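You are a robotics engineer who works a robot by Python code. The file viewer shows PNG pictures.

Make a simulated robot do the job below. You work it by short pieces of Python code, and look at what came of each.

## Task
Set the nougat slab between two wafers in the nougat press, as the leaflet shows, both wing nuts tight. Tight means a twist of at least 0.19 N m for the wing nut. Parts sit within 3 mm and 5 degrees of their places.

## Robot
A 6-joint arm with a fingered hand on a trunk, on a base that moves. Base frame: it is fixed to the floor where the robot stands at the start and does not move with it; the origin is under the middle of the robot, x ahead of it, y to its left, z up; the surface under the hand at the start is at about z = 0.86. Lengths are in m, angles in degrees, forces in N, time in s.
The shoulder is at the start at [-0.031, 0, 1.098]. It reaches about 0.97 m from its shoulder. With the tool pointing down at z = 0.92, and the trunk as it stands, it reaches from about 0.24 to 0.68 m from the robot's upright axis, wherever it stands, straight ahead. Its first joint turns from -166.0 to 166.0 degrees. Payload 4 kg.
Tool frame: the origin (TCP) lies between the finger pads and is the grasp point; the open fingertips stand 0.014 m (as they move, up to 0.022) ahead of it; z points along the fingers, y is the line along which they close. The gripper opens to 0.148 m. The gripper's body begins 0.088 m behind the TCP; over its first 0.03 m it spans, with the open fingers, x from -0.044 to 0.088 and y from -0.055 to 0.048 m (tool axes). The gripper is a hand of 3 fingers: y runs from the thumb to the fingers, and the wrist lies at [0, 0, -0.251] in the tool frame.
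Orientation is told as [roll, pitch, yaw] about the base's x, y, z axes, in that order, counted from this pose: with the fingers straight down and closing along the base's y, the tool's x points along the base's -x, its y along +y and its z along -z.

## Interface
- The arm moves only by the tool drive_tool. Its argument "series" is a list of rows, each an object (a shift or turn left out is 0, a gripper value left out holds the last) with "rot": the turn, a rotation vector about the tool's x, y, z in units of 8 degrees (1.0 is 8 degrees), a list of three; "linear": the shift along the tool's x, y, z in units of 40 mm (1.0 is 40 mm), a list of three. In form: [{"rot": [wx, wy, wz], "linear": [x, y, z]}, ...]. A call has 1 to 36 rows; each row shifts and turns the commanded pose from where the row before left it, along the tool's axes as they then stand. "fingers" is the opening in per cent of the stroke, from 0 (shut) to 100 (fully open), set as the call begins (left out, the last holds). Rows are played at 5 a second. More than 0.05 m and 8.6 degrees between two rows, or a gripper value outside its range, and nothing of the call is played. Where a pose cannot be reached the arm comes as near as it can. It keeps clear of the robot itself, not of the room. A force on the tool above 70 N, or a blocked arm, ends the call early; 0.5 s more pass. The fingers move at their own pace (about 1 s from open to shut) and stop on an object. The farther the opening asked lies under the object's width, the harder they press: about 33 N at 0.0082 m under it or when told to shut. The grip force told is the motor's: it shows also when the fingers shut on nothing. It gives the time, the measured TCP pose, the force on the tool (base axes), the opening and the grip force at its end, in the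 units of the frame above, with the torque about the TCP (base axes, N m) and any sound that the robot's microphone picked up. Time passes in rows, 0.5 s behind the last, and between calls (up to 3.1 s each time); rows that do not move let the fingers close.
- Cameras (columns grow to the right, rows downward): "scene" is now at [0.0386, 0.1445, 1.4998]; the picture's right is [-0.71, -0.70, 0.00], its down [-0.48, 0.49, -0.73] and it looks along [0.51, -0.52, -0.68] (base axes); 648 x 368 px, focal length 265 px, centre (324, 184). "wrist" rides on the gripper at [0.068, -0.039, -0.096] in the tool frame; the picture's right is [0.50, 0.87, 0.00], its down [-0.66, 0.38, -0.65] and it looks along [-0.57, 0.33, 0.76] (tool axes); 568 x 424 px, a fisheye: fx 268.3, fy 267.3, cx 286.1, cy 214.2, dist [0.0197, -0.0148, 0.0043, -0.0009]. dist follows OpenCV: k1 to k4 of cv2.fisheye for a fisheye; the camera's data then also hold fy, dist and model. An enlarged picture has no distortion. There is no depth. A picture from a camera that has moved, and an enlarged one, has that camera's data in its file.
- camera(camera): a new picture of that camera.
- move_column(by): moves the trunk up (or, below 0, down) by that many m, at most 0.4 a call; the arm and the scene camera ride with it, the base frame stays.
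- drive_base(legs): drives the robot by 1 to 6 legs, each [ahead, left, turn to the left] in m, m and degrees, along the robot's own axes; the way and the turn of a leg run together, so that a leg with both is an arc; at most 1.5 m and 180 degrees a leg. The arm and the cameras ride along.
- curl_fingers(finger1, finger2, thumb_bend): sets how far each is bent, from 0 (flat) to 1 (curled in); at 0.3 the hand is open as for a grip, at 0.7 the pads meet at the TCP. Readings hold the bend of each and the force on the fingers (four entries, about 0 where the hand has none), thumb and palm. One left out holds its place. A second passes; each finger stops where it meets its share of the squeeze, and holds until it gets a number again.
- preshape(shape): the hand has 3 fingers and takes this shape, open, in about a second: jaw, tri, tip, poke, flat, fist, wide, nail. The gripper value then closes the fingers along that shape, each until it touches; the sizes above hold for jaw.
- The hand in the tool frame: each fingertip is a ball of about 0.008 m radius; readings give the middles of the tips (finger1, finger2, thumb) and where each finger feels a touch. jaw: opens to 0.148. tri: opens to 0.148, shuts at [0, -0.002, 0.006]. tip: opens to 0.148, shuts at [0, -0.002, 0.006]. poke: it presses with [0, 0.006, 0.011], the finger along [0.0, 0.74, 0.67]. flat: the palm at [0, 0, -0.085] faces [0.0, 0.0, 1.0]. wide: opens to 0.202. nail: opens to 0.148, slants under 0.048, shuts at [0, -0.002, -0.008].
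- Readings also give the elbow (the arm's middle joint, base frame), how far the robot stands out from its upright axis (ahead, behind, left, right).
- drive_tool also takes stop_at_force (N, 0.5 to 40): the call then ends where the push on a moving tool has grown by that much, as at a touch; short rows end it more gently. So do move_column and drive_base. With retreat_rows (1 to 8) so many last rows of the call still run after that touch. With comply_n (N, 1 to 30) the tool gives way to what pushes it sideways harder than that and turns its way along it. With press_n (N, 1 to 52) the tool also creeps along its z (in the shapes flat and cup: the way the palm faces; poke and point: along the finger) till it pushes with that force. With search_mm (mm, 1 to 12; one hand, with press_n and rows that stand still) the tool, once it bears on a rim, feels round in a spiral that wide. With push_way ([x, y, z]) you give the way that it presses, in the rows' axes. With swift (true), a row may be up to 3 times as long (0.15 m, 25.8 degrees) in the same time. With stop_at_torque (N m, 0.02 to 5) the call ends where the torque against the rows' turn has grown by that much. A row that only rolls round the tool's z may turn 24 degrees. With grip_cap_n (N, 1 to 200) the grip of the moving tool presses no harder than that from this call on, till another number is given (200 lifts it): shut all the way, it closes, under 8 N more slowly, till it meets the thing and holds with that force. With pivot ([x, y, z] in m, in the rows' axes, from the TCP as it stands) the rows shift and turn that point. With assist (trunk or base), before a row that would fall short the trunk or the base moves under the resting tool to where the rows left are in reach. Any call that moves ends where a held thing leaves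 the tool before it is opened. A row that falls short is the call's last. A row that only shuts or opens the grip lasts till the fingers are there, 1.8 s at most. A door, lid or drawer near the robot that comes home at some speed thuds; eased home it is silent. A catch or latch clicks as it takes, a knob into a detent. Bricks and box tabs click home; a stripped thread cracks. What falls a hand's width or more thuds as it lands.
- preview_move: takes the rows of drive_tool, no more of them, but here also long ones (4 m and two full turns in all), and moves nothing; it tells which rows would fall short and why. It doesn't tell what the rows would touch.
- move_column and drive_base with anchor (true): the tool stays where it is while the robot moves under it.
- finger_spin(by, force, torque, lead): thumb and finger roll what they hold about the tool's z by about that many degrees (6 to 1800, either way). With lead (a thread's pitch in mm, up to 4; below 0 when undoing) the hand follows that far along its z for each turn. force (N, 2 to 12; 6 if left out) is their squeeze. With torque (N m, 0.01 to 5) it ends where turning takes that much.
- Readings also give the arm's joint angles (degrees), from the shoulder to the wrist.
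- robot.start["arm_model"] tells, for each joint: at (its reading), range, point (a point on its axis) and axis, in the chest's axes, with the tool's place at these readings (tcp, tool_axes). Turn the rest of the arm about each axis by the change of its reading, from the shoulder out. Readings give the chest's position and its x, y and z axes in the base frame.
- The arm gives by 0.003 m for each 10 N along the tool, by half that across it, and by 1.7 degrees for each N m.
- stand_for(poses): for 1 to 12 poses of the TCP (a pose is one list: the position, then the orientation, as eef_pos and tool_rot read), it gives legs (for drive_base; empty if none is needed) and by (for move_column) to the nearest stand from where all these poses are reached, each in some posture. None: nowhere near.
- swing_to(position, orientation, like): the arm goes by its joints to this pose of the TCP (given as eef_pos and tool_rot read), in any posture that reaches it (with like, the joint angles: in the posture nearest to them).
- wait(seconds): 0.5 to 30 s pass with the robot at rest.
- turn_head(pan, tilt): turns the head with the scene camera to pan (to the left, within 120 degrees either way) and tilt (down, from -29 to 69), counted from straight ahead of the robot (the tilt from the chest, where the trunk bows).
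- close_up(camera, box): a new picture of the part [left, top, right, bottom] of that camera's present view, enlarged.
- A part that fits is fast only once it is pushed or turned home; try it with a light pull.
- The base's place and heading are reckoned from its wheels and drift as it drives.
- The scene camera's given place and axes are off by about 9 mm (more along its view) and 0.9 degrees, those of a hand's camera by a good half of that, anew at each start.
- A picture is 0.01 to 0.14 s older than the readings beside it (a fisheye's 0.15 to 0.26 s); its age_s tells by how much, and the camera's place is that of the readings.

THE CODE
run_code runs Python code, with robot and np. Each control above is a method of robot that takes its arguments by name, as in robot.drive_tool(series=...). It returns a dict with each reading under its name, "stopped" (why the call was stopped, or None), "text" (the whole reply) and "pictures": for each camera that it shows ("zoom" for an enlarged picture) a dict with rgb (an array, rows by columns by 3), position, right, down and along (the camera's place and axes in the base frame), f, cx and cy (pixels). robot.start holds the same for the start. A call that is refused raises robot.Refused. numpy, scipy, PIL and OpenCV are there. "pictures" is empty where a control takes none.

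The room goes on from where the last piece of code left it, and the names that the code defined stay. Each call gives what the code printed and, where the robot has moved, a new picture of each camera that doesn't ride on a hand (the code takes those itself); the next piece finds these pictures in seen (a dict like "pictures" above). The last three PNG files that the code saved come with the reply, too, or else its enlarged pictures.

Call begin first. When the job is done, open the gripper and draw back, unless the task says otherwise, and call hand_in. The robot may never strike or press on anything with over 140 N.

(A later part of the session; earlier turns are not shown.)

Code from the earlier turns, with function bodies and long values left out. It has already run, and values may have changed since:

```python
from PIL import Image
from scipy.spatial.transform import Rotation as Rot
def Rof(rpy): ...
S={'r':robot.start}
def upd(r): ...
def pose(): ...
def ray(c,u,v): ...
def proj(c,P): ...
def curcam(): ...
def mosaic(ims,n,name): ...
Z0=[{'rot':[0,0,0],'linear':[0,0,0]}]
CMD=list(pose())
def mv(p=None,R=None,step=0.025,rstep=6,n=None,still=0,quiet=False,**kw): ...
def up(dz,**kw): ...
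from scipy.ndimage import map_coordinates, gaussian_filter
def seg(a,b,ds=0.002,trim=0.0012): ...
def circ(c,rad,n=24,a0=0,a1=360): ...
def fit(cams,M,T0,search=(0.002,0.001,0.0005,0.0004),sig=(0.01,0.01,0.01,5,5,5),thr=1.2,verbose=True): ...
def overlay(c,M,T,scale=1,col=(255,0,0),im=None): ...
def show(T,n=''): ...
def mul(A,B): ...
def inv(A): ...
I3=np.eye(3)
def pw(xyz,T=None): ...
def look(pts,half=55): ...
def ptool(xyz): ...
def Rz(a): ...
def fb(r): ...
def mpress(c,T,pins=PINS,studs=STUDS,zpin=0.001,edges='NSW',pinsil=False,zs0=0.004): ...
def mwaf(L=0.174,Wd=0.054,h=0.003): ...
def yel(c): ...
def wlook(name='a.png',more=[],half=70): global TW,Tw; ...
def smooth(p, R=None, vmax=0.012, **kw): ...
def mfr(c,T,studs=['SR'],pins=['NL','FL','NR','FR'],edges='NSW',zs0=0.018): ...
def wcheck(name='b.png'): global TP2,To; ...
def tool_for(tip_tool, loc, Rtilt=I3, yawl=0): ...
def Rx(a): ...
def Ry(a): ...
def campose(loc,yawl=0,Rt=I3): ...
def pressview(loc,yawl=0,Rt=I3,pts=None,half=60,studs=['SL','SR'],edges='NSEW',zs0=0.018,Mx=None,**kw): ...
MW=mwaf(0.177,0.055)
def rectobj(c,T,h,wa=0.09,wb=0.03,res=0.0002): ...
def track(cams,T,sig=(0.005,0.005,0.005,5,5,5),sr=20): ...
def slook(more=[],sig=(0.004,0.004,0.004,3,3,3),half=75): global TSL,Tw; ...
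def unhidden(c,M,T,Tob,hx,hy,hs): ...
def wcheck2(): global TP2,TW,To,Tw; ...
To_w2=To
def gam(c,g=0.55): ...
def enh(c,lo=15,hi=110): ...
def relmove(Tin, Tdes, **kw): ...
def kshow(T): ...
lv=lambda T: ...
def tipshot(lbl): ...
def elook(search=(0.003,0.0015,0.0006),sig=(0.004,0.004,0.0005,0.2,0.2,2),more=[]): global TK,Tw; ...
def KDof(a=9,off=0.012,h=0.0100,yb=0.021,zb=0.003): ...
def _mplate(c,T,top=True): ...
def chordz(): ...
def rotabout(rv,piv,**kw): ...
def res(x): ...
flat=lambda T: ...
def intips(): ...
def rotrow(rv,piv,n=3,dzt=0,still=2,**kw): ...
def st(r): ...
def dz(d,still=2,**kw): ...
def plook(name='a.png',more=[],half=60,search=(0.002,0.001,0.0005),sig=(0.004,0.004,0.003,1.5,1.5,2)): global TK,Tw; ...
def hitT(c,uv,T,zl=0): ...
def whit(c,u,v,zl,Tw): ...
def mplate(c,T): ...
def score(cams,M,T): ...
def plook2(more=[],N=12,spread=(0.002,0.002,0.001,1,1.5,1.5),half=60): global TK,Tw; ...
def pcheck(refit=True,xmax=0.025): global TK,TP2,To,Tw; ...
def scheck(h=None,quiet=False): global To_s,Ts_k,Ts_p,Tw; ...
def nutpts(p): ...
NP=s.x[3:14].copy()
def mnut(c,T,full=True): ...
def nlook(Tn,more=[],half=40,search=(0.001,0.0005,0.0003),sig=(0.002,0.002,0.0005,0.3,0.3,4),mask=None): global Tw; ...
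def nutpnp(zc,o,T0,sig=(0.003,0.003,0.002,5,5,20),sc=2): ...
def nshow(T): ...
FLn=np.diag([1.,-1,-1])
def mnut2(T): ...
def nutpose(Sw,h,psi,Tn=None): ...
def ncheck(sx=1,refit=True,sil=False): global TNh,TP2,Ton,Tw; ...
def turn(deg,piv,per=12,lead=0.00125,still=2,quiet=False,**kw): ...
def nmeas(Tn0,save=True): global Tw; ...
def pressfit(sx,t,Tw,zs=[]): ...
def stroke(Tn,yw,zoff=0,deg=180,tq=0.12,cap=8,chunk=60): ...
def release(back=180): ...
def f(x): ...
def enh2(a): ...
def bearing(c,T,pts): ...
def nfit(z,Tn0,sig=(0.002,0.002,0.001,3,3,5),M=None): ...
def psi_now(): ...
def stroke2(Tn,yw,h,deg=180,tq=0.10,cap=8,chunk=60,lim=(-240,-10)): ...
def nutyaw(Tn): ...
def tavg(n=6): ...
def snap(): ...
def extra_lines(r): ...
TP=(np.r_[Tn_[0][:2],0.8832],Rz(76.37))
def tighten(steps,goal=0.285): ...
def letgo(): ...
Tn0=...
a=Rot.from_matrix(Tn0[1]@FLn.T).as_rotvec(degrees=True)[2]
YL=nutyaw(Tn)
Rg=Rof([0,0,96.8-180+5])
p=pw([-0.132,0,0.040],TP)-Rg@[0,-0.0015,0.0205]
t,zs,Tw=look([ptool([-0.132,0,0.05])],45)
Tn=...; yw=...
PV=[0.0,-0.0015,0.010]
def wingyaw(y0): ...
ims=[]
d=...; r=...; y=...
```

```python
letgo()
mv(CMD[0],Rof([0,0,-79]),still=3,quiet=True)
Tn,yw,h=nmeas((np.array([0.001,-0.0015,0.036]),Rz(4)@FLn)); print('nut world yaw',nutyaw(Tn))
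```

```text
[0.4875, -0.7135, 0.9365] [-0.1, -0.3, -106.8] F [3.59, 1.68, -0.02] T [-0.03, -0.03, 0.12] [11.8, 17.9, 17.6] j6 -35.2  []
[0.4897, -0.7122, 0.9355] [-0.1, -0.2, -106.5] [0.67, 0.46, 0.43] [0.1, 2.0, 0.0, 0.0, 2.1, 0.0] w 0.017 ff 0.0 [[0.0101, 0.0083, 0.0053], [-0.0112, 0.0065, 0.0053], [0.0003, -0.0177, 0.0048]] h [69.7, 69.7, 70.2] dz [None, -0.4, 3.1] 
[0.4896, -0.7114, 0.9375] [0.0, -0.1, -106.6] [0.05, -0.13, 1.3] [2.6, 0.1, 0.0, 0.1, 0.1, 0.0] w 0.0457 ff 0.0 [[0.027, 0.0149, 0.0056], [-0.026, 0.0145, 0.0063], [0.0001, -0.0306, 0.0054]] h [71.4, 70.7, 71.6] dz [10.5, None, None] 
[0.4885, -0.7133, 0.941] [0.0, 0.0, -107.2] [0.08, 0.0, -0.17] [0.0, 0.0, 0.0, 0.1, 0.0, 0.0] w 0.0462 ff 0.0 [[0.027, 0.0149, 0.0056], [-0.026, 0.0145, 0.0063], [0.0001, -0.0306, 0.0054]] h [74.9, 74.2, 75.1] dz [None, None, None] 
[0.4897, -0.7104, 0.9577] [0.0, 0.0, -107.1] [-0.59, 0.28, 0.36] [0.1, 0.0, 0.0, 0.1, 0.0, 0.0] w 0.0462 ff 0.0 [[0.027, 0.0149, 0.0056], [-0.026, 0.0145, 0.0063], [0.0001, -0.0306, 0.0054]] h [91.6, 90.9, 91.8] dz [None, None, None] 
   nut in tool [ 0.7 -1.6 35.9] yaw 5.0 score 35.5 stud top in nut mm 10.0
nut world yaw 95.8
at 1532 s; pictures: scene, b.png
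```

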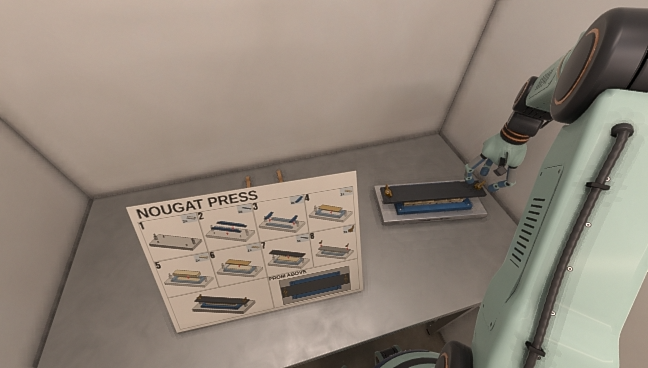

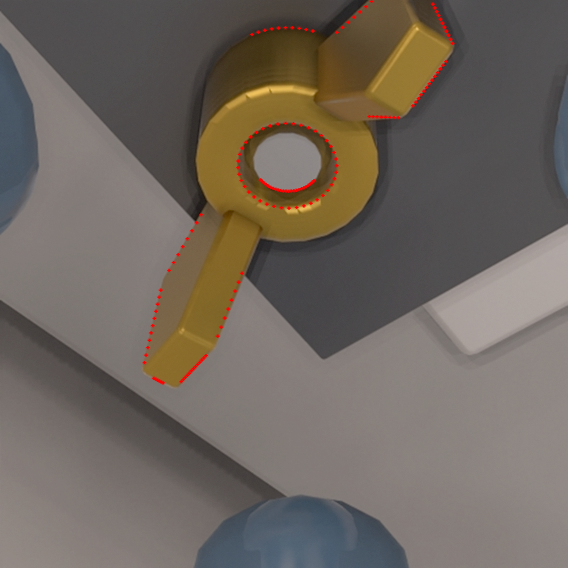

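```python
up(0.05,quiet=True)
mv(pw([0,0.10,0.11],TP),[0,0,-43.6],quiet=True)
r=upd(robot.drive_tool(series=Z0*3,fingers=70,grip_cap_n=200))
mv(pw([0,0.075,0.075],TP),[0,0,-43.6],still=3)
t,zs,Tw=look([ptool([0.09,0.03,0.022]),ptool([-0.09,0.03,0.022]),ptool([0.132,0,0.045]),ptool([-0.132,0,0.045])],45)
TPt=mul(inv(Tw),TP); M=mpress(t,TPt,['NL','NR'],[],edges='NEW'); M=M[M[:,1]>0.02]
TP2=fit([gam(z) for z in zs[:2]]+[gam(t)],M,TPt,search=(0.002,0.001,0.0005),sig=(0.002,0.002,0.001,0.1,0.1,0.5),thr=2); show(mul(Tw,TP2))
print(MW[:,:3].min(0),MW[:,:3].max(0)); show(To_w2)
hx,hy=MW[:,0].max(),MW[:,1].max()
Mw=np.vstack([seg([-hx,hy,0.029],[hx,hy,0.029],0.002),seg([-hx,hy,0.026],[hx,hy,0.026],0.002),seg([hx,hy,0.026],[hx,hy,0.029],0.0005),seg([-hx,hy,0.026],[-hx,hy,0.029],0.0005)])
mosaic([overlay(gam(z,0.7),np.vstack([M,Mw]),TP2,col=(0,255,0)) for z in zs],2,'b.png')
Image.fromarray(gam(t,0.8)['rgb']).resize((1136,848),Image.LANCZOS).save('a.png')
```

```text
t 1537.0 pos [0.4446, -0.5675, 0.9576] rot [-0.4, 0.2, -43.9] F [0.0, -0.7, -0.7] T [-0.01, -0.02, -0.01] w 0.1017 ff 0.1 stop None
   err [ 0.4 -2.5 -0.6] [-0.15  0.42 -0.3 ] {'mean force': [0.15, -0.07, -0.28]}
fit n 111 of 155 median res 0.63 inl 0.83 dx mm [-1.71 -0.44 -0.3 ] deg [-0.03  0.01  0.15]
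 [ 518.   -584.21  883.49] [-1.000e-02 -3.000e-02  7.622e+01]
[-0.0885 -0.0275  0.003 ] [0.0885 0.0275 0.003 ]
 [ 0.91  0.94 25.63] [ 0.24 -0.05  0.34]
at 1537 s; pictures: scene, b.png, a.png
```

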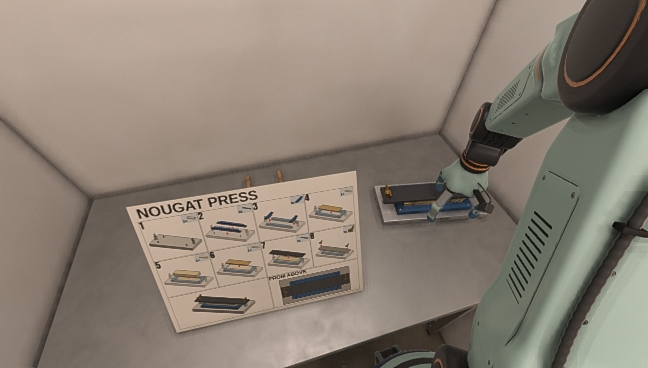

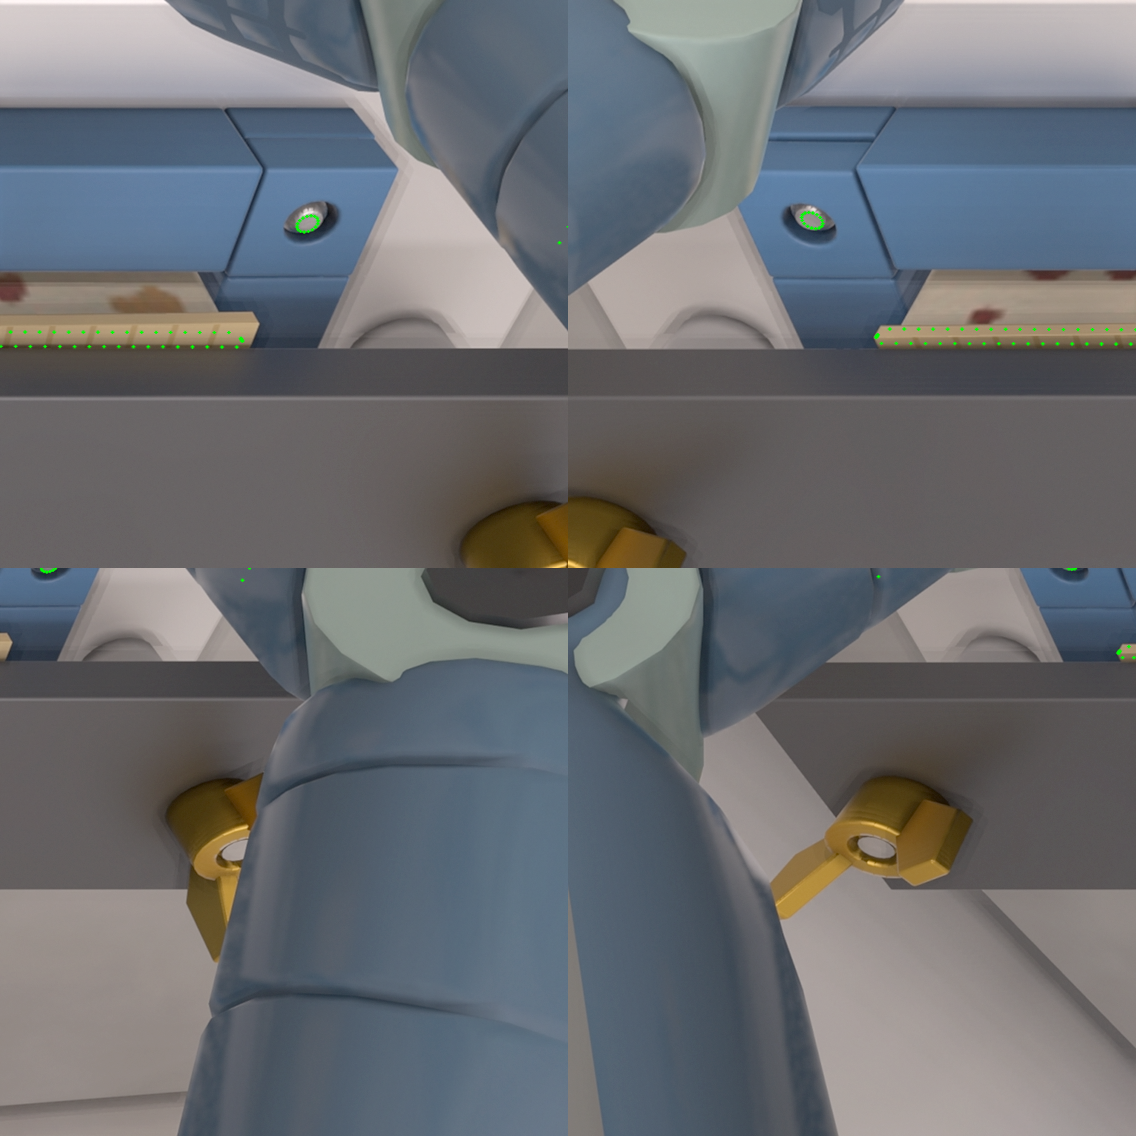

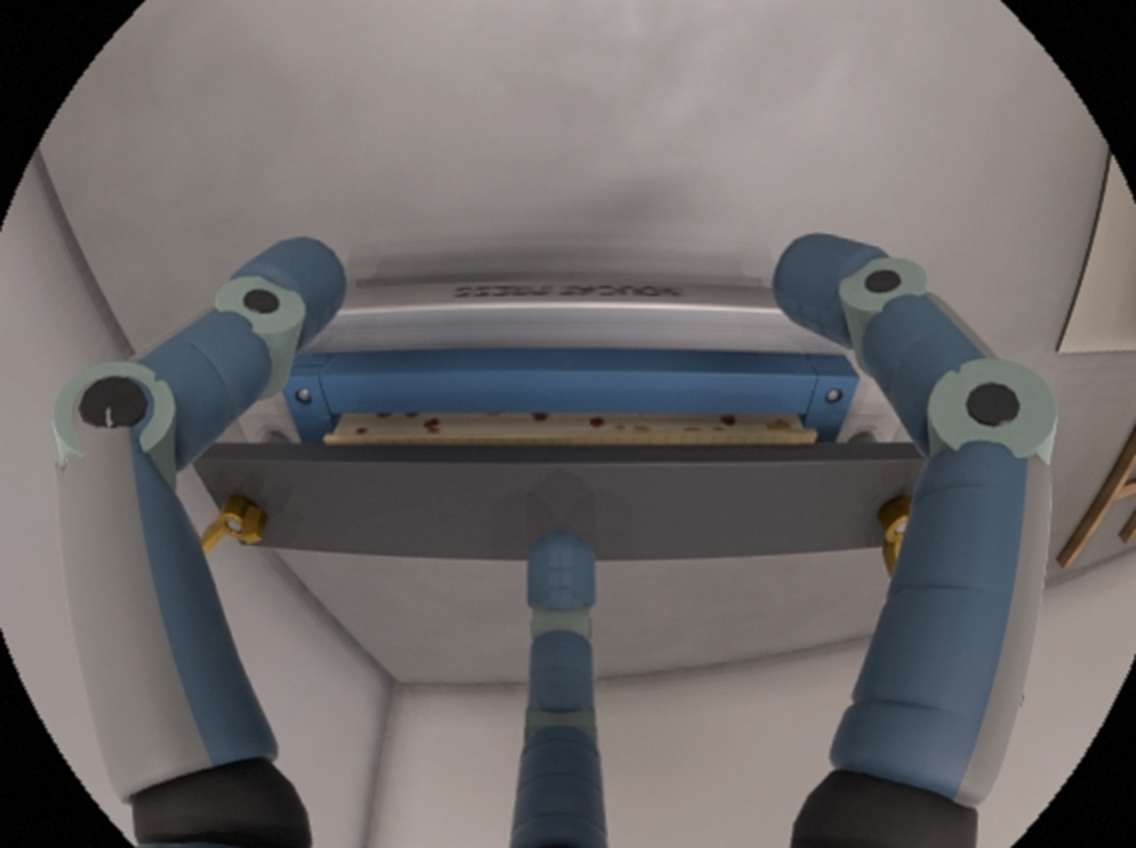

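```python
def prays(c,TPt,uv):
    o,d=ray(c,*uv); Ti=inv(TPt); return pw(o,Ti),Ti[1]@d
RA=[prays(zs[0],TP2,(259,325)),prays(zs[1],TP2,(306,338))]
for (o,d) in RA: print('top corner at z=29:',((o+d*(0.029-o[2])/d[2])*1000).round(2))
for zc_,uv in [(zs[0],(253,312)),(zs[1],(312,325))]:
    o,d=prays(zc_,TP2,uv); print('bottom corner at z=26:',((o+d*(0.026-o[2])/d[2])*1000).round(2))
mv(pw([0,0.06,0.105],TP),[0,0,-43.6],quiet=True)
mv(pw([0,-0.035,0.095],TP),[0,0,-43.6],still=3)
t,zs,Tw=look([ptool([0.09,0.035,0.022]),ptool([-0.09,0.035,0.022])],32)
TPt=mul(inv(Tw),TP); M=mpress(t,TPt,['NL','NR'],[],edges='NEW'); M=M[M[:,1]>0.03]
TP3=fit([gam(z) for z in zs[:2]]+[gam(t)],M,TPt,search=(0.002,0.001,0.0005),sig=(0.002,0.002,0.001,0.1,0.1,0.5),thr=2); show(mul(Tw,TP3))
mosaic([overlay(gam(z,0.7),np.vstack([M,Mw]),TP3,col=(0,255,0)) for z in zs],2,'b.png')
Image.fromarray(gam(t,0.8)['rgb']).resize((1136,848),Image.LANCZOS).save('a.png')
```

```text
top corner at z=29: [89.08 31.45 29.  ]
top corner at z=29: [-88.02  28.47  29.  ]
bottom corner at z=26: [89.46 31.21 26.  ]
bottom corner at z=26: [-88.42  28.23  26.  ]
t 1539.3 pos [0.5497, -0.5917, 0.9787] rot [-0.4, 0.2, -43.9] F [-0.3, -0.4, 0.1] T [0.02, -0.02, 0.0] w 0.1017 ff 0.0 stop None
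   err [-1.4 -0.7  0.5] [-0.15  0.42 -0.3 ] {'mean force': [0.41, -0.38, -0.28]}
fit n 145 of 149 median res 0.47 inl 0.79 dx mm [-1.3  -0.12 -0.09] deg [-0.   -0.09  0.14]
 [ 517.92 -583.7   883.29] [-8.000e-02  4.000e-02  7.623e+01]
at 1539 s; pictures: scene, b.png, a.png
```

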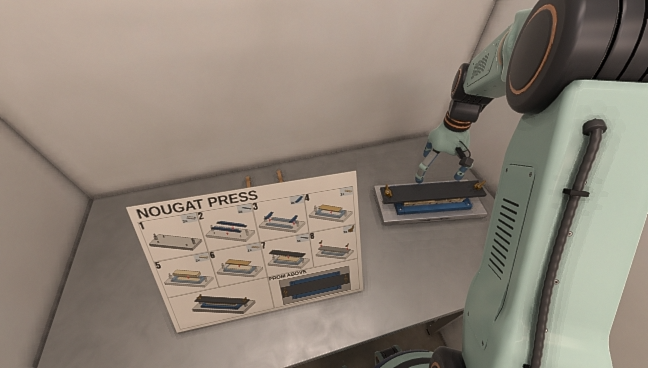

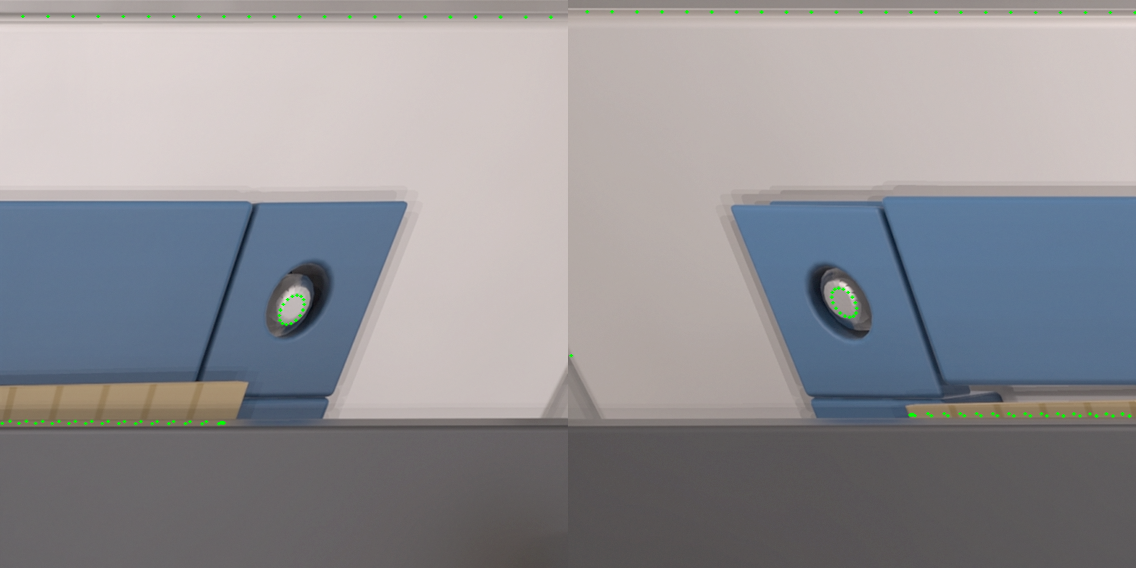

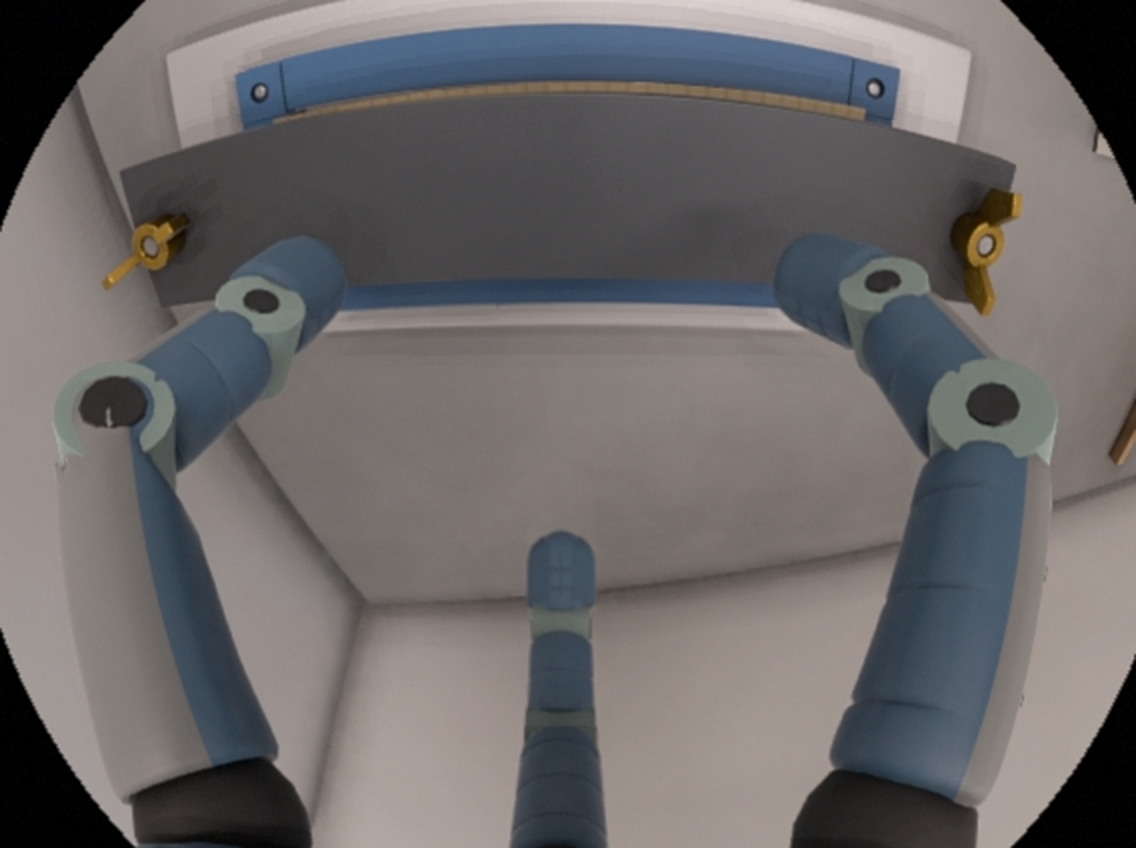

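```python
RB=[prays(zs[0],TP3,(248,381)),prays(zs[1],TP3,(906-568,405))]
C=[]
for (o1,d1),(o2,d2) in zip(RA,RB):
    A=np.zeros((3,3));b=np.zeros(3)
    for o,d in ((o1,d1),(o2,d2)): Pm=np.eye(3)-np.outer(d,d); A+=Pm; b+=Pm@o
    X=np.linalg.solve(A,b); C.append(X); print((X*1000).round(2),' top view at z=29:',((o2+d2*(0.029-o2[2])/d2[2])*1000).round(2))
u=(C[0]-C[1])[:2]; L=np.linalg.norm(u); u/=L; n=np.array([-u[1],u[0]]); print('length',L*1000,'yaw',np.degrees(np.arctan2(u[1],u[0])),'centre',(((C[0]+C[1])[:2]/2-n*0.0275)*1000).round(2))
```

```text
[88.93 31.6  29.16]  top view at z=29: [88.96 31.59 29.  ]
[-87.92  28.55  29.08]  top view at z=29: [-87.9   28.55  29.  ]
length 176.86859427894805 yaw 0.9882502363770106 centre [0.98 2.58]
at 1539 s; pictures: none, as the robot has not moved
```

```python
TP=(np.array([0.5179,-0.5839,0.8833]),Rz(76.23))
r=upd(robot.drive_tool(series=Z0*4,fingers=80,grip_cap_n=10))
Rg=Rof([0,0,76.23-120])
def tips_p():
    return [(pw(pw(q,pose()),inv(TP))*1000).round(1) for q in S['r']['fingertips']]
mv(pw([0,0.014,0.07],TP),Rg,still=1,quiet=True)
r=mv(pw([0,0.014,0.037],TP),Rg,step=0.006,still=3,stop_at_force=3); print(tips_p(),r['finger forces'])
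def wlook():
    global Tw,TP2
    t,zs,Tw=look([ptool([0.075,0.035,0.025]),ptool([-0.075,0.035,0.025]),ptool([0.0,0.035,0.025])],45)
    TPt=mul(inv(Tw),TP); M=mpress(t,TPt,[],[],edges='N'); M=np.vstack([M[abs(M[:,0])<0.04],seg([-0.03,0.0272,0.0398],[0.03,0.0272,0.0398],0.002)])
    mosaic([overlay(gam(z,0.7),np.vstack([M,Mw]),TPt,col=(0,255,0)) for z in zs],3,'b.png')
    Image.fromarray(gam(t,0.8)['rgb']).resize((1136,848),Image.LANCZOS).save('a.png'); return t,zs
t,zs=wlook()
```

```text
t 1544.0 pos [0.5045, -0.5819, 0.9195] rot [-0.5, 0.2, -43.8] F [0.7, -0.3, 0.5] T [-0.01, -0.01, -0.02] w 0.1178 ff 0.1 stop None
   err [ 0.2 -1.3 -0.8] [-0.22  0.49 -0.03] {'mean force': [0.1, -0.26, -0.09]}
[array([56.8, 47.5, 30.7]), array([ -1.1, -53.3,  30.4]), array([-59.4,  47.5,  31.1])] [0.0, 0.0, 0.0, 0.0, 0.0, 0.0]
at 1544 s; pictures: scene, b.png, a.png
```

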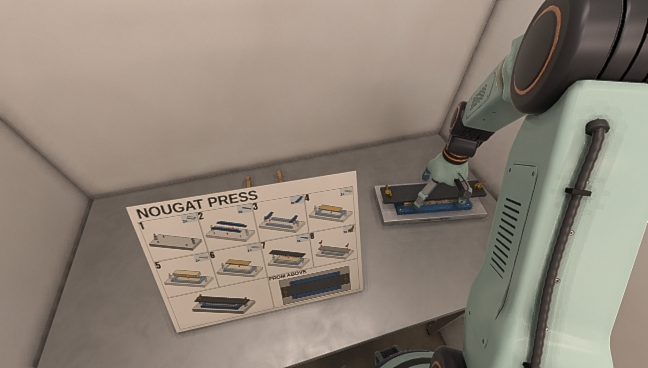

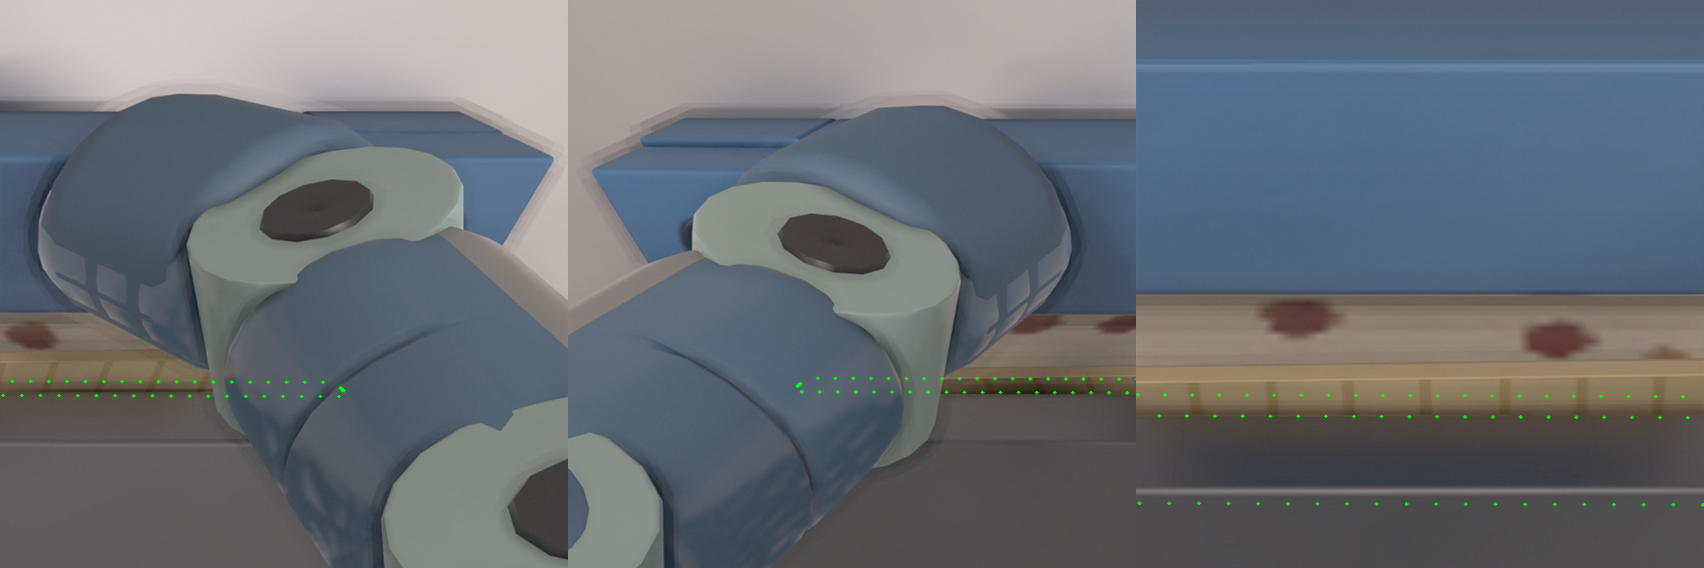

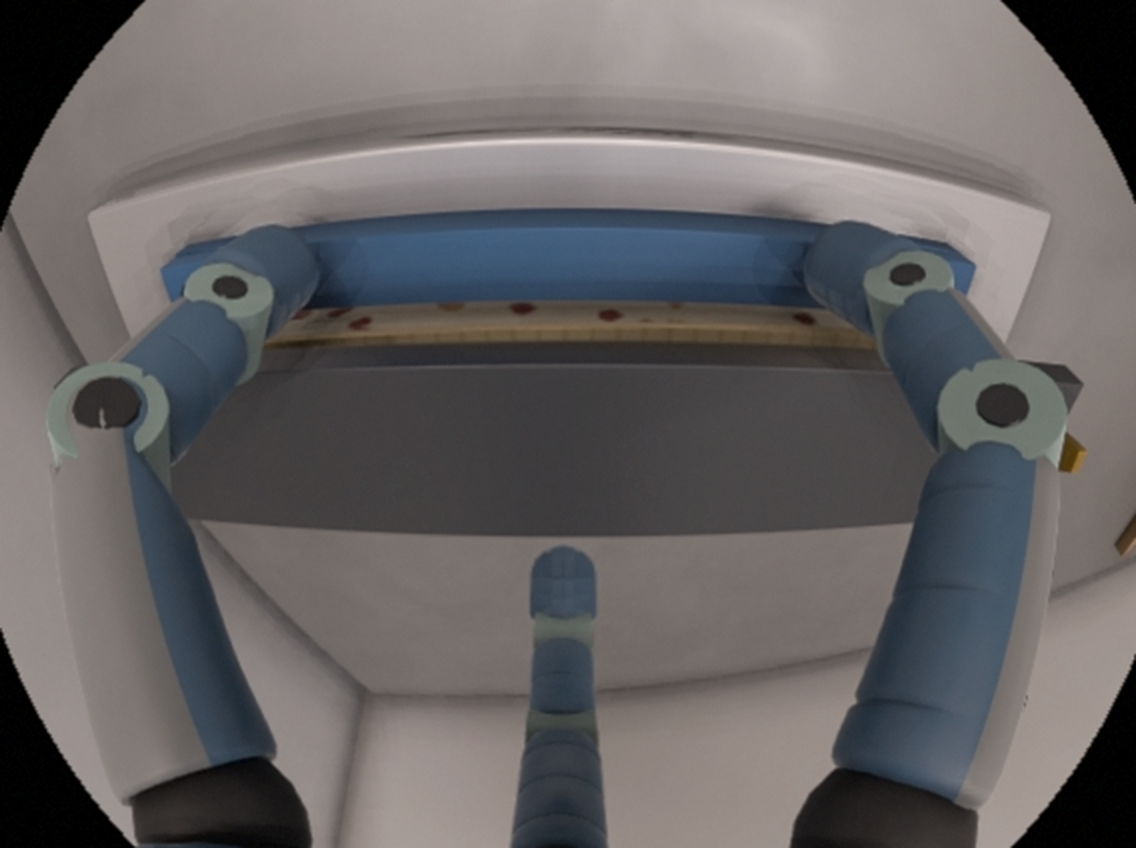

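```python
r=dz(-0.002,still=3); r=dz(-0.0012,still=3); print(tips_p())
def edgeprof():
    t,zs,Tw_=look([ptool([0.0,0.03,0.028])],110); TPt=mul(inv(Tw_),TP); z=zs[0]; out=[]
    g=gaussian_filter(np.asarray(z['rgb']).astype('float32'),(0.7,2,0))
    for x in (0.035,-0.035):
        ys=np.arange(0.012,0.040,0.0001); P=np.array([pw([x,y,0.029],TPt) for y in ys]); uv=proj(z,P)
        pr=np.stack([map_coordinates(g[:,:,k],[uv[:,1]-0.5,uv[:,0]-0.5],order=1) for k in range(3)],1); out.append(pr)
    return z,out
im0=gam(edgeprof()[0],0.7)['rgb']; ims=[im0]
r=mv(CMD[0]+TP[1]@[0,-0.005,0],step=0.002,still=3,quiet=True); print(tips_p(),r['mean force'],r['finger forces'])
for i in range(8):
    r=mv(CMD[0]+TP[1]@[0,-0.001,0],still=4,quiet=True); F=TP[1].T@r['mean force']; print(tips_p()[0],tips_p()[2],F.round(1),r['finger forces'],extra_lines(r))
    ims.append(gam(edgeprof()[0],0.7)['rgb'])
    if F[1]>1.3 or max(r['finger forces'])>1.3: break
mosaic([i[170:400] for i in [ims[0]]+ims[-5:]],2,'b.png')
```

```text
[0.505, -0.5817, 0.9174] [-0.5, 0.2, -43.8] [-0.05, -0.12, -0.14] [0.0, 0.0, 0.0, 0.1, 0.0, 0.1] w 0.1178 ff 0.0 [[0.0585, 0.0333, 0.0054], [-0.0578, 0.0336, 0.0053], [0.0003, -0.0673, 0.0057]] h [51.4, 51.1, 51.8] dz [None, None, None] 
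[0.5046, -0.5818, 0.917] [-0.5, 0.2, -43.8] [0.02, -0.33, -0.43] [0.0, 0.0, 0.1, 0.0, 0.1, 0.1] w 0.1178 ff 0.1 [[0.0585, 0.0333, 0.0054], [-0.0578, 0.0336, 0.0053], [0.0003, -0.0673, 0.0057]] h [51.0, 50.7, 51.4] dz [None, None, None] 
[array([56.9, 47.4, 28.2]), array([ -1. , -53.4,  27.9]), array([-59.3,  47.4,  28.6])]
[array([56.8, 41.5, 29. ]), array([ -1.1, -59.3,  28.7]), array([-59.4,  41.5,  29.4])] [-0.45, -0.22, 0.06] [0.0, 0.0, 0.1, 0.0, 0.1, 0.0]
[56.6 40.7 27.6] [-59.6  40.6  28. ] [-0.1  0.1  0. ] [0.0, 0.0, 0.1, 0.0, 0.0, 0.1] []
[56.4 40.9 26.6] [-59.8  40.9  27. ] [-0.  -0.2  0.1] [0.0, 0.0, 0.0, 0.0, 0.1, 0.1] []
[56.9 38.9 25.1] [-59.3  38.8  25.5] [ 0.1 -0.2  0.1] [0.0, 0.0, 0.0, 0.1, 0.1, 0.0] []
[56.2 39.5 27.3] [-60.   39.5  27.7] [-0.   0.2  0.1] [0.0, 0.1, 0.0, 0.0, 0.1, 0.0] []
[56.7 37.1 28.4] [-59.5  37.   28.8] [-0.2  0.4 -0.1] [0.0, 0.0, 0.0, 0.0, 0.0, 0.1] []
[57.4 36.2 27.3] [-58.8  36.2  27.7] [-0.2  0.   0.1] [0.1, 0.1, 0.0, 0.0, 0.0, 0.0] []
[59.2 37.1 27.2] [-57.   37.   27.6] [0.1 0.9 0.1] [0.4, 0.0, 0.1, 0.0, 0.4, 0.0] []
[58.5 35.8 26.4] [-57.   36.6  27.6] [-0.1  2.1 -0.1] [1.1, 0.0, 0.0, 0.0, 1.1, 0.0] []
at 1556 s; pictures: scene, b.png
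```

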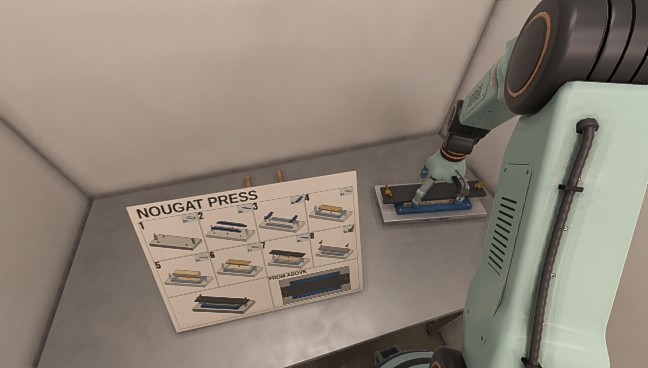

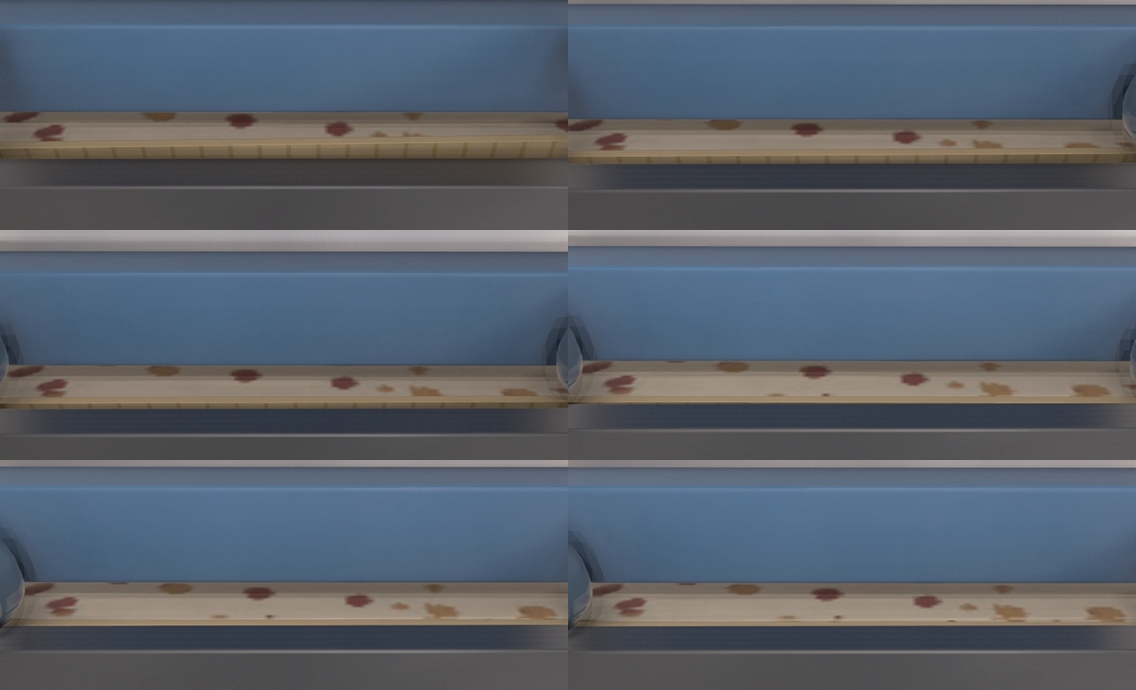

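```python
mv(CMD[0]+TP[1]@[0,0.010,0.001],step=0.003,still=2,quiet=True); up(0.05,step=0.01,quiet=True)
r=upd(robot.drive_tool(series=Z0*3,fingers=70))
mv(pw([0,0.075,0.075],TP),Rg,still=3,quiet=True)
def sideview(s):
    t,zs,Tw_=look([ptool([s*0.088,s*0.03,0.022]),ptool([-s*0.088,s*0.03,0.022])],26)
    TPt=mul(inv(Tw_),TP); M=mpress(t,TPt,['NL','NR'] if s>0 else ['FL','FR'],[],edges='NEW' if s>0 else 'SEW'); M=M[M[:,1]*s>0.02]
    T=fit([gam(z) for z in zs[:2]]+[gam(t)],M,TPt,search=(0.002,0.001,0.0005),sig=(0.002,0.002,0.0005,0.1,0.1,0.5),thr=2); show(mul(Tw_,T))
    Ms=Mw*[1,s,1,1,s,1]
    return t,zs,T,[overlay(gam(z,0.7),np.vstack([M,Ms]),T,col=(0,255,0)) for z in zs]
VN=sideview(1)
mv(pw([0,0.0,0.12],TP),[0,0,-130],quiet=True); mv(pw([0,-0.075,0.11],TP),[0,0,76.23-300],quiet=True)
mv(pw([0,-0.075,0.075],TP),[0,0,76.23-300],still=3)
VF=sideview(-1)
mosaic(VN[3]+VF[3],2,'b.png')
Image.fromarray(gam(VF[0],0.8)['rgb']).resize((1136,848),Image.LANCZOS).save('a.png')
```

```text
fit n 109 of 155 median res 0.55 inl 0.83 dx mm [-0.62  0.7   0.25] deg [-0.02 -0.01 -0.04]
 [ 518.83 -583.83  883.04] [-2.000e-02 -1.000e-02  7.627e+01]
t 1569.7 pos [0.592, -0.6045, 0.9576] rot [0.1, -0.1, 136.2] F [0.5, 0.2, 0.2] T [0.06, -0.02, -0.01] w 0.1024 ff 0.1 stop None
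   err [ 1.3 -2.7 -0.7] [-0.    0.14 -0.03] {'mean force': [0.08, 0.11, 0.16]}
fit n 104 of 155 median res 0.69 inl 0.72 dx mm [-1.66  1.35  0.55] deg [-0.03 -0.01 -0.19]
 [ 515.77 -583.72  882.76] [2.000e-02 2.000e-02 7.642e+01]
at 1570 s; pictures: scene, b.png, a.png
```

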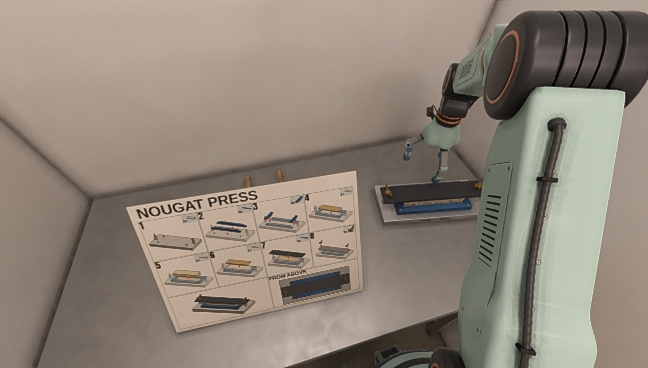

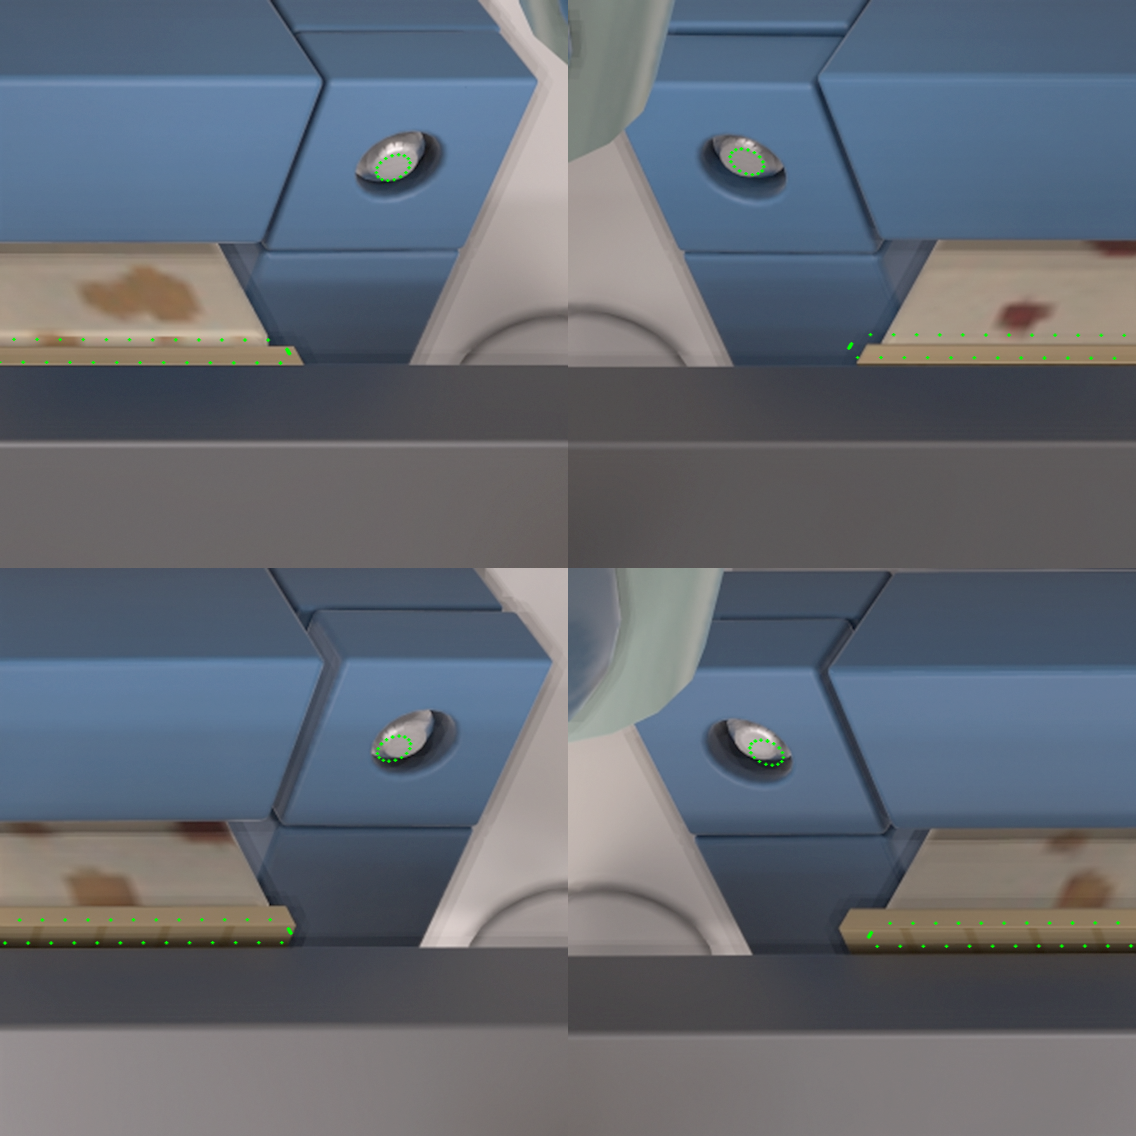

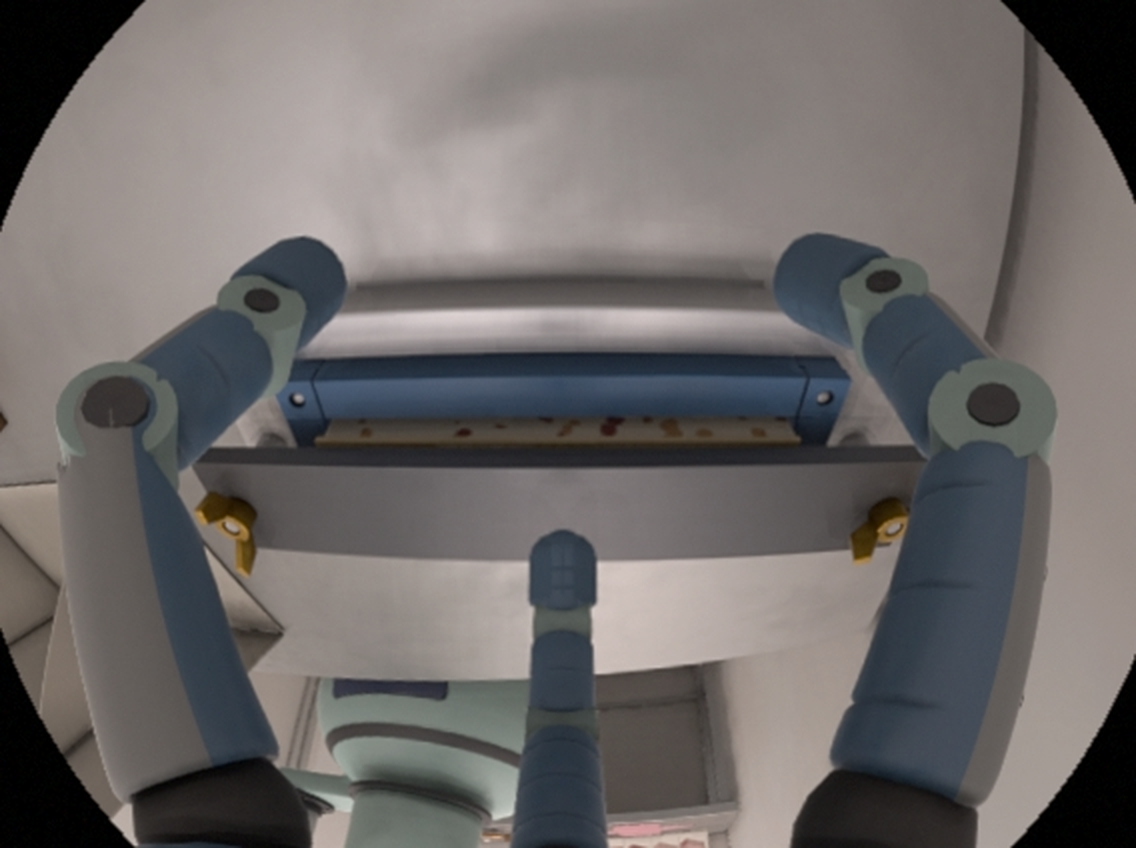

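```python
def onz(V,k,uv,z):
    o,d=prays(V[1][k],V[2],uv); return ((o+d*(z-o[2])/d[2])*1000)[:2]
W=np.array([onz(VN,0,(292,347),0.026),onz(VN,1,(300,345),0.026),onz(VF,0,(285,338),0.026),onz(VF,1,(280,342),0.026)]); print(W.round(1),'centre',W.mean(0).round(2),'yaw',np.degrees(np.arctan2((W[0]-W[1]+W[3]-W[2])[1],(W[0]-W[1]+W[3]-W[2])[0])).round(2))
print('slab top near-left corner',onz(VN,0,(267,336),0.026).round(1))
for nm,V,k,uv in [('NL',VN,0,(243,292)),('NR',VN,1,(344,292)),('FR',VF,0,(250,296)),('FL',VF,1,(340,301))]:
    o,d=prays(V[1][k],V[2],uv); print(nm,[ (round(y*1000),round((o+d*(y-o[1])/d[1])[0]*1000,1)) for y in np.sign(o[1])*np.array([0.025,0.026,0.027,0.028])])
for n_ in ['MS','SD','SLAB','Mslab']:
    if n_ in globals(): v=globals()[n_]; print(n_,v if not isinstance(v,np.ndarray) else (v[:,:3].min(0),v[:,:3].max(0)))
```

```text
[[ 89.6  26.7]
 [-87.9  26.3]
 [-88.1 -29.1]
 [ 90.5 -29.1]] centre [ 1.02 -1.29] yaw 0.07
slab top near-left corner [87.1 28. ]
NL [(25, np.float64(89.2)), (26, np.float64(88.4)), (27, np.float64(87.7)), (28, np.float64(87.0))]
NR [(25, np.float64(-87.6)), (26, np.float64(-86.8)), (27, np.float64(-86.1)), (28, np.float64(-85.4))]
FR [(-25, np.float64(-89.7)), (-26, np.float64(-89.0)), (-27, np.float64(-88.3)), (-28, np.float64(-87.7))]
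FL [(-25, np.float64(90.3)), (-26, np.float64(89.6)), (-27, np.float64(88.8)), (-28, np.float64(88.1))]
at 1570 s; pictures: none, as the robot has not moved
```

```python
mv(pw([0,-0.07,0.16],TP),CMD[1],quiet=True)
mv([0.50,-0.60,1.08],[0,0,-130],quiet=True)
mv([0.40,-0.60,1.12],[0,0,-45],still=2)
r=upd(robot.drive_tool(series=Z0*6,fingers=100,grip_cap_n=200)); st(r)
r=upd(robot.wait(seconds=3)); print(r['mean force'],extra_lines(r))
c=robot.camera(camera='scene')['pictures']['scene']
z1=robot.close_up(camera='scene',box=[366,165,496,239])['pictures']['zoom']
z2=robot.close_up(camera='scene',box=[170,225,380,344])['pictures']['zoom']
mosaic([gam(z1,0.8)['rgb'],z2['rgb']],2,'b.png')
t=curcam(); Image.fromarray(gam(t,0.8)['rgb']).resize((1136,848),Image.LANCZOS).save('a.png')
```

```text
t 1578.0 pos [0.4001, -0.6019, 1.1188] rot [-0.2, -0.1, -45.1] F [-0.1, 0.5, 0.1] T [-0.01, 0.03, 0.0] w 0.1024 ff 0.1 stop None
   err [ 0.1 -1.9 -1.2] [-0.21  0.07 -0.1 ] {'mean force': [-0.37, 0.04, -0.12]}
[0.4003, -0.6018, 1.1188] [-0.2, 0.0, -45.2] [0.05, -0.03, 0.07] [0.0, 0.0, 0.0, 0.0, 0.1, 0.0] w 0.1477 ff 0.0 [[0.0709, 0.0415, 0.0058], [-0.0717, 0.0412, 0.0068], [0.0002, -0.0824, 0.0059]] h [252.4, 251.4, 252.7] dz [None, None, None] 
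[-0.04, -0.14, 0.02] []
at 1583 s; pictures: scene, b.png, a.png
```

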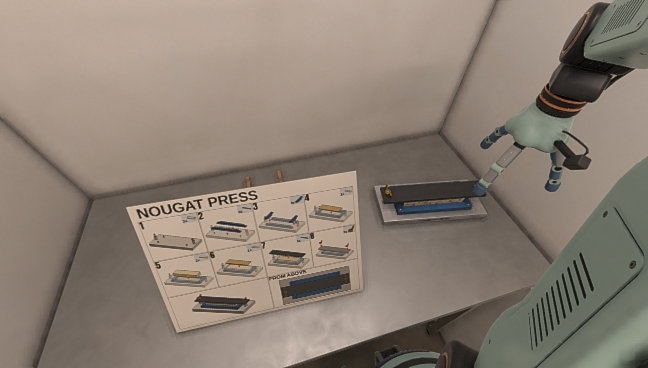

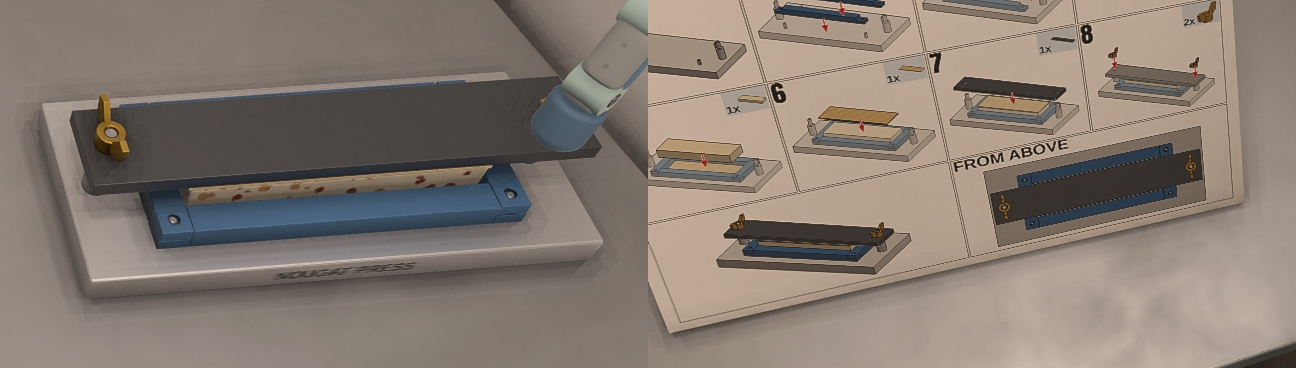

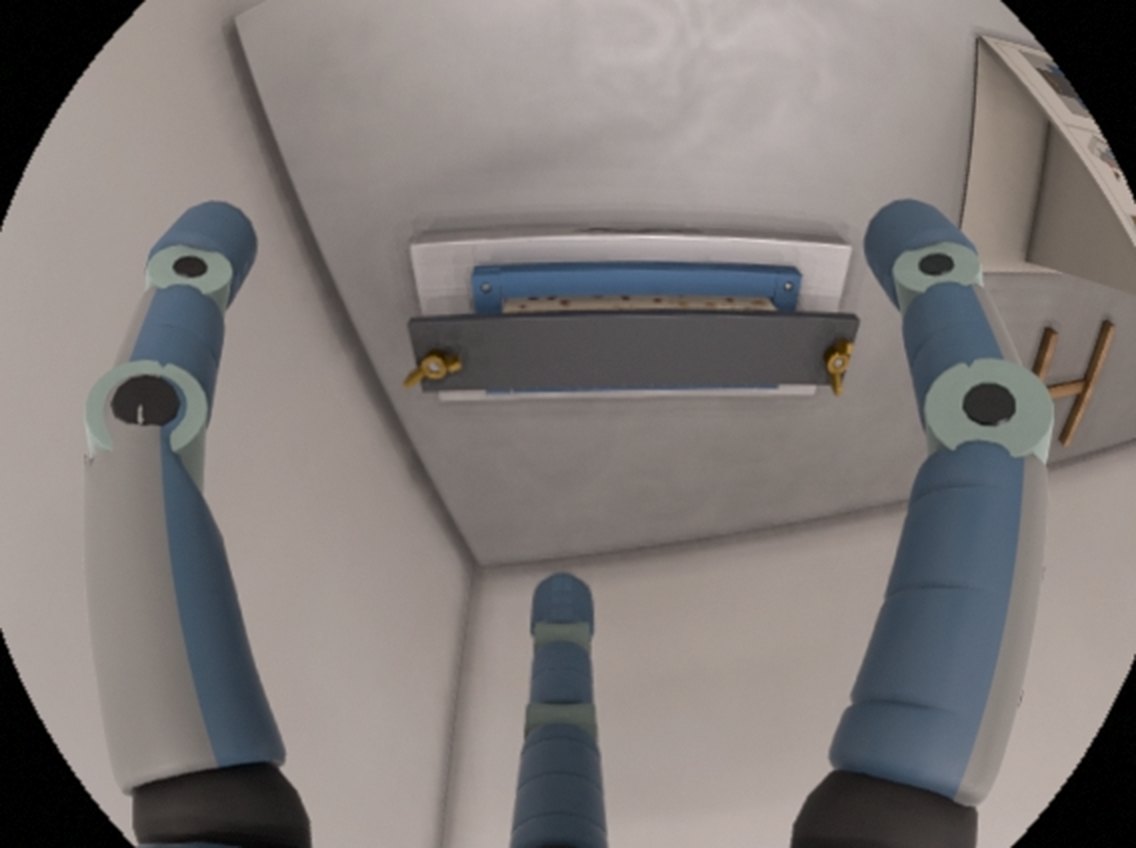

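Request:
hand_in()

```text
Handed in.
```

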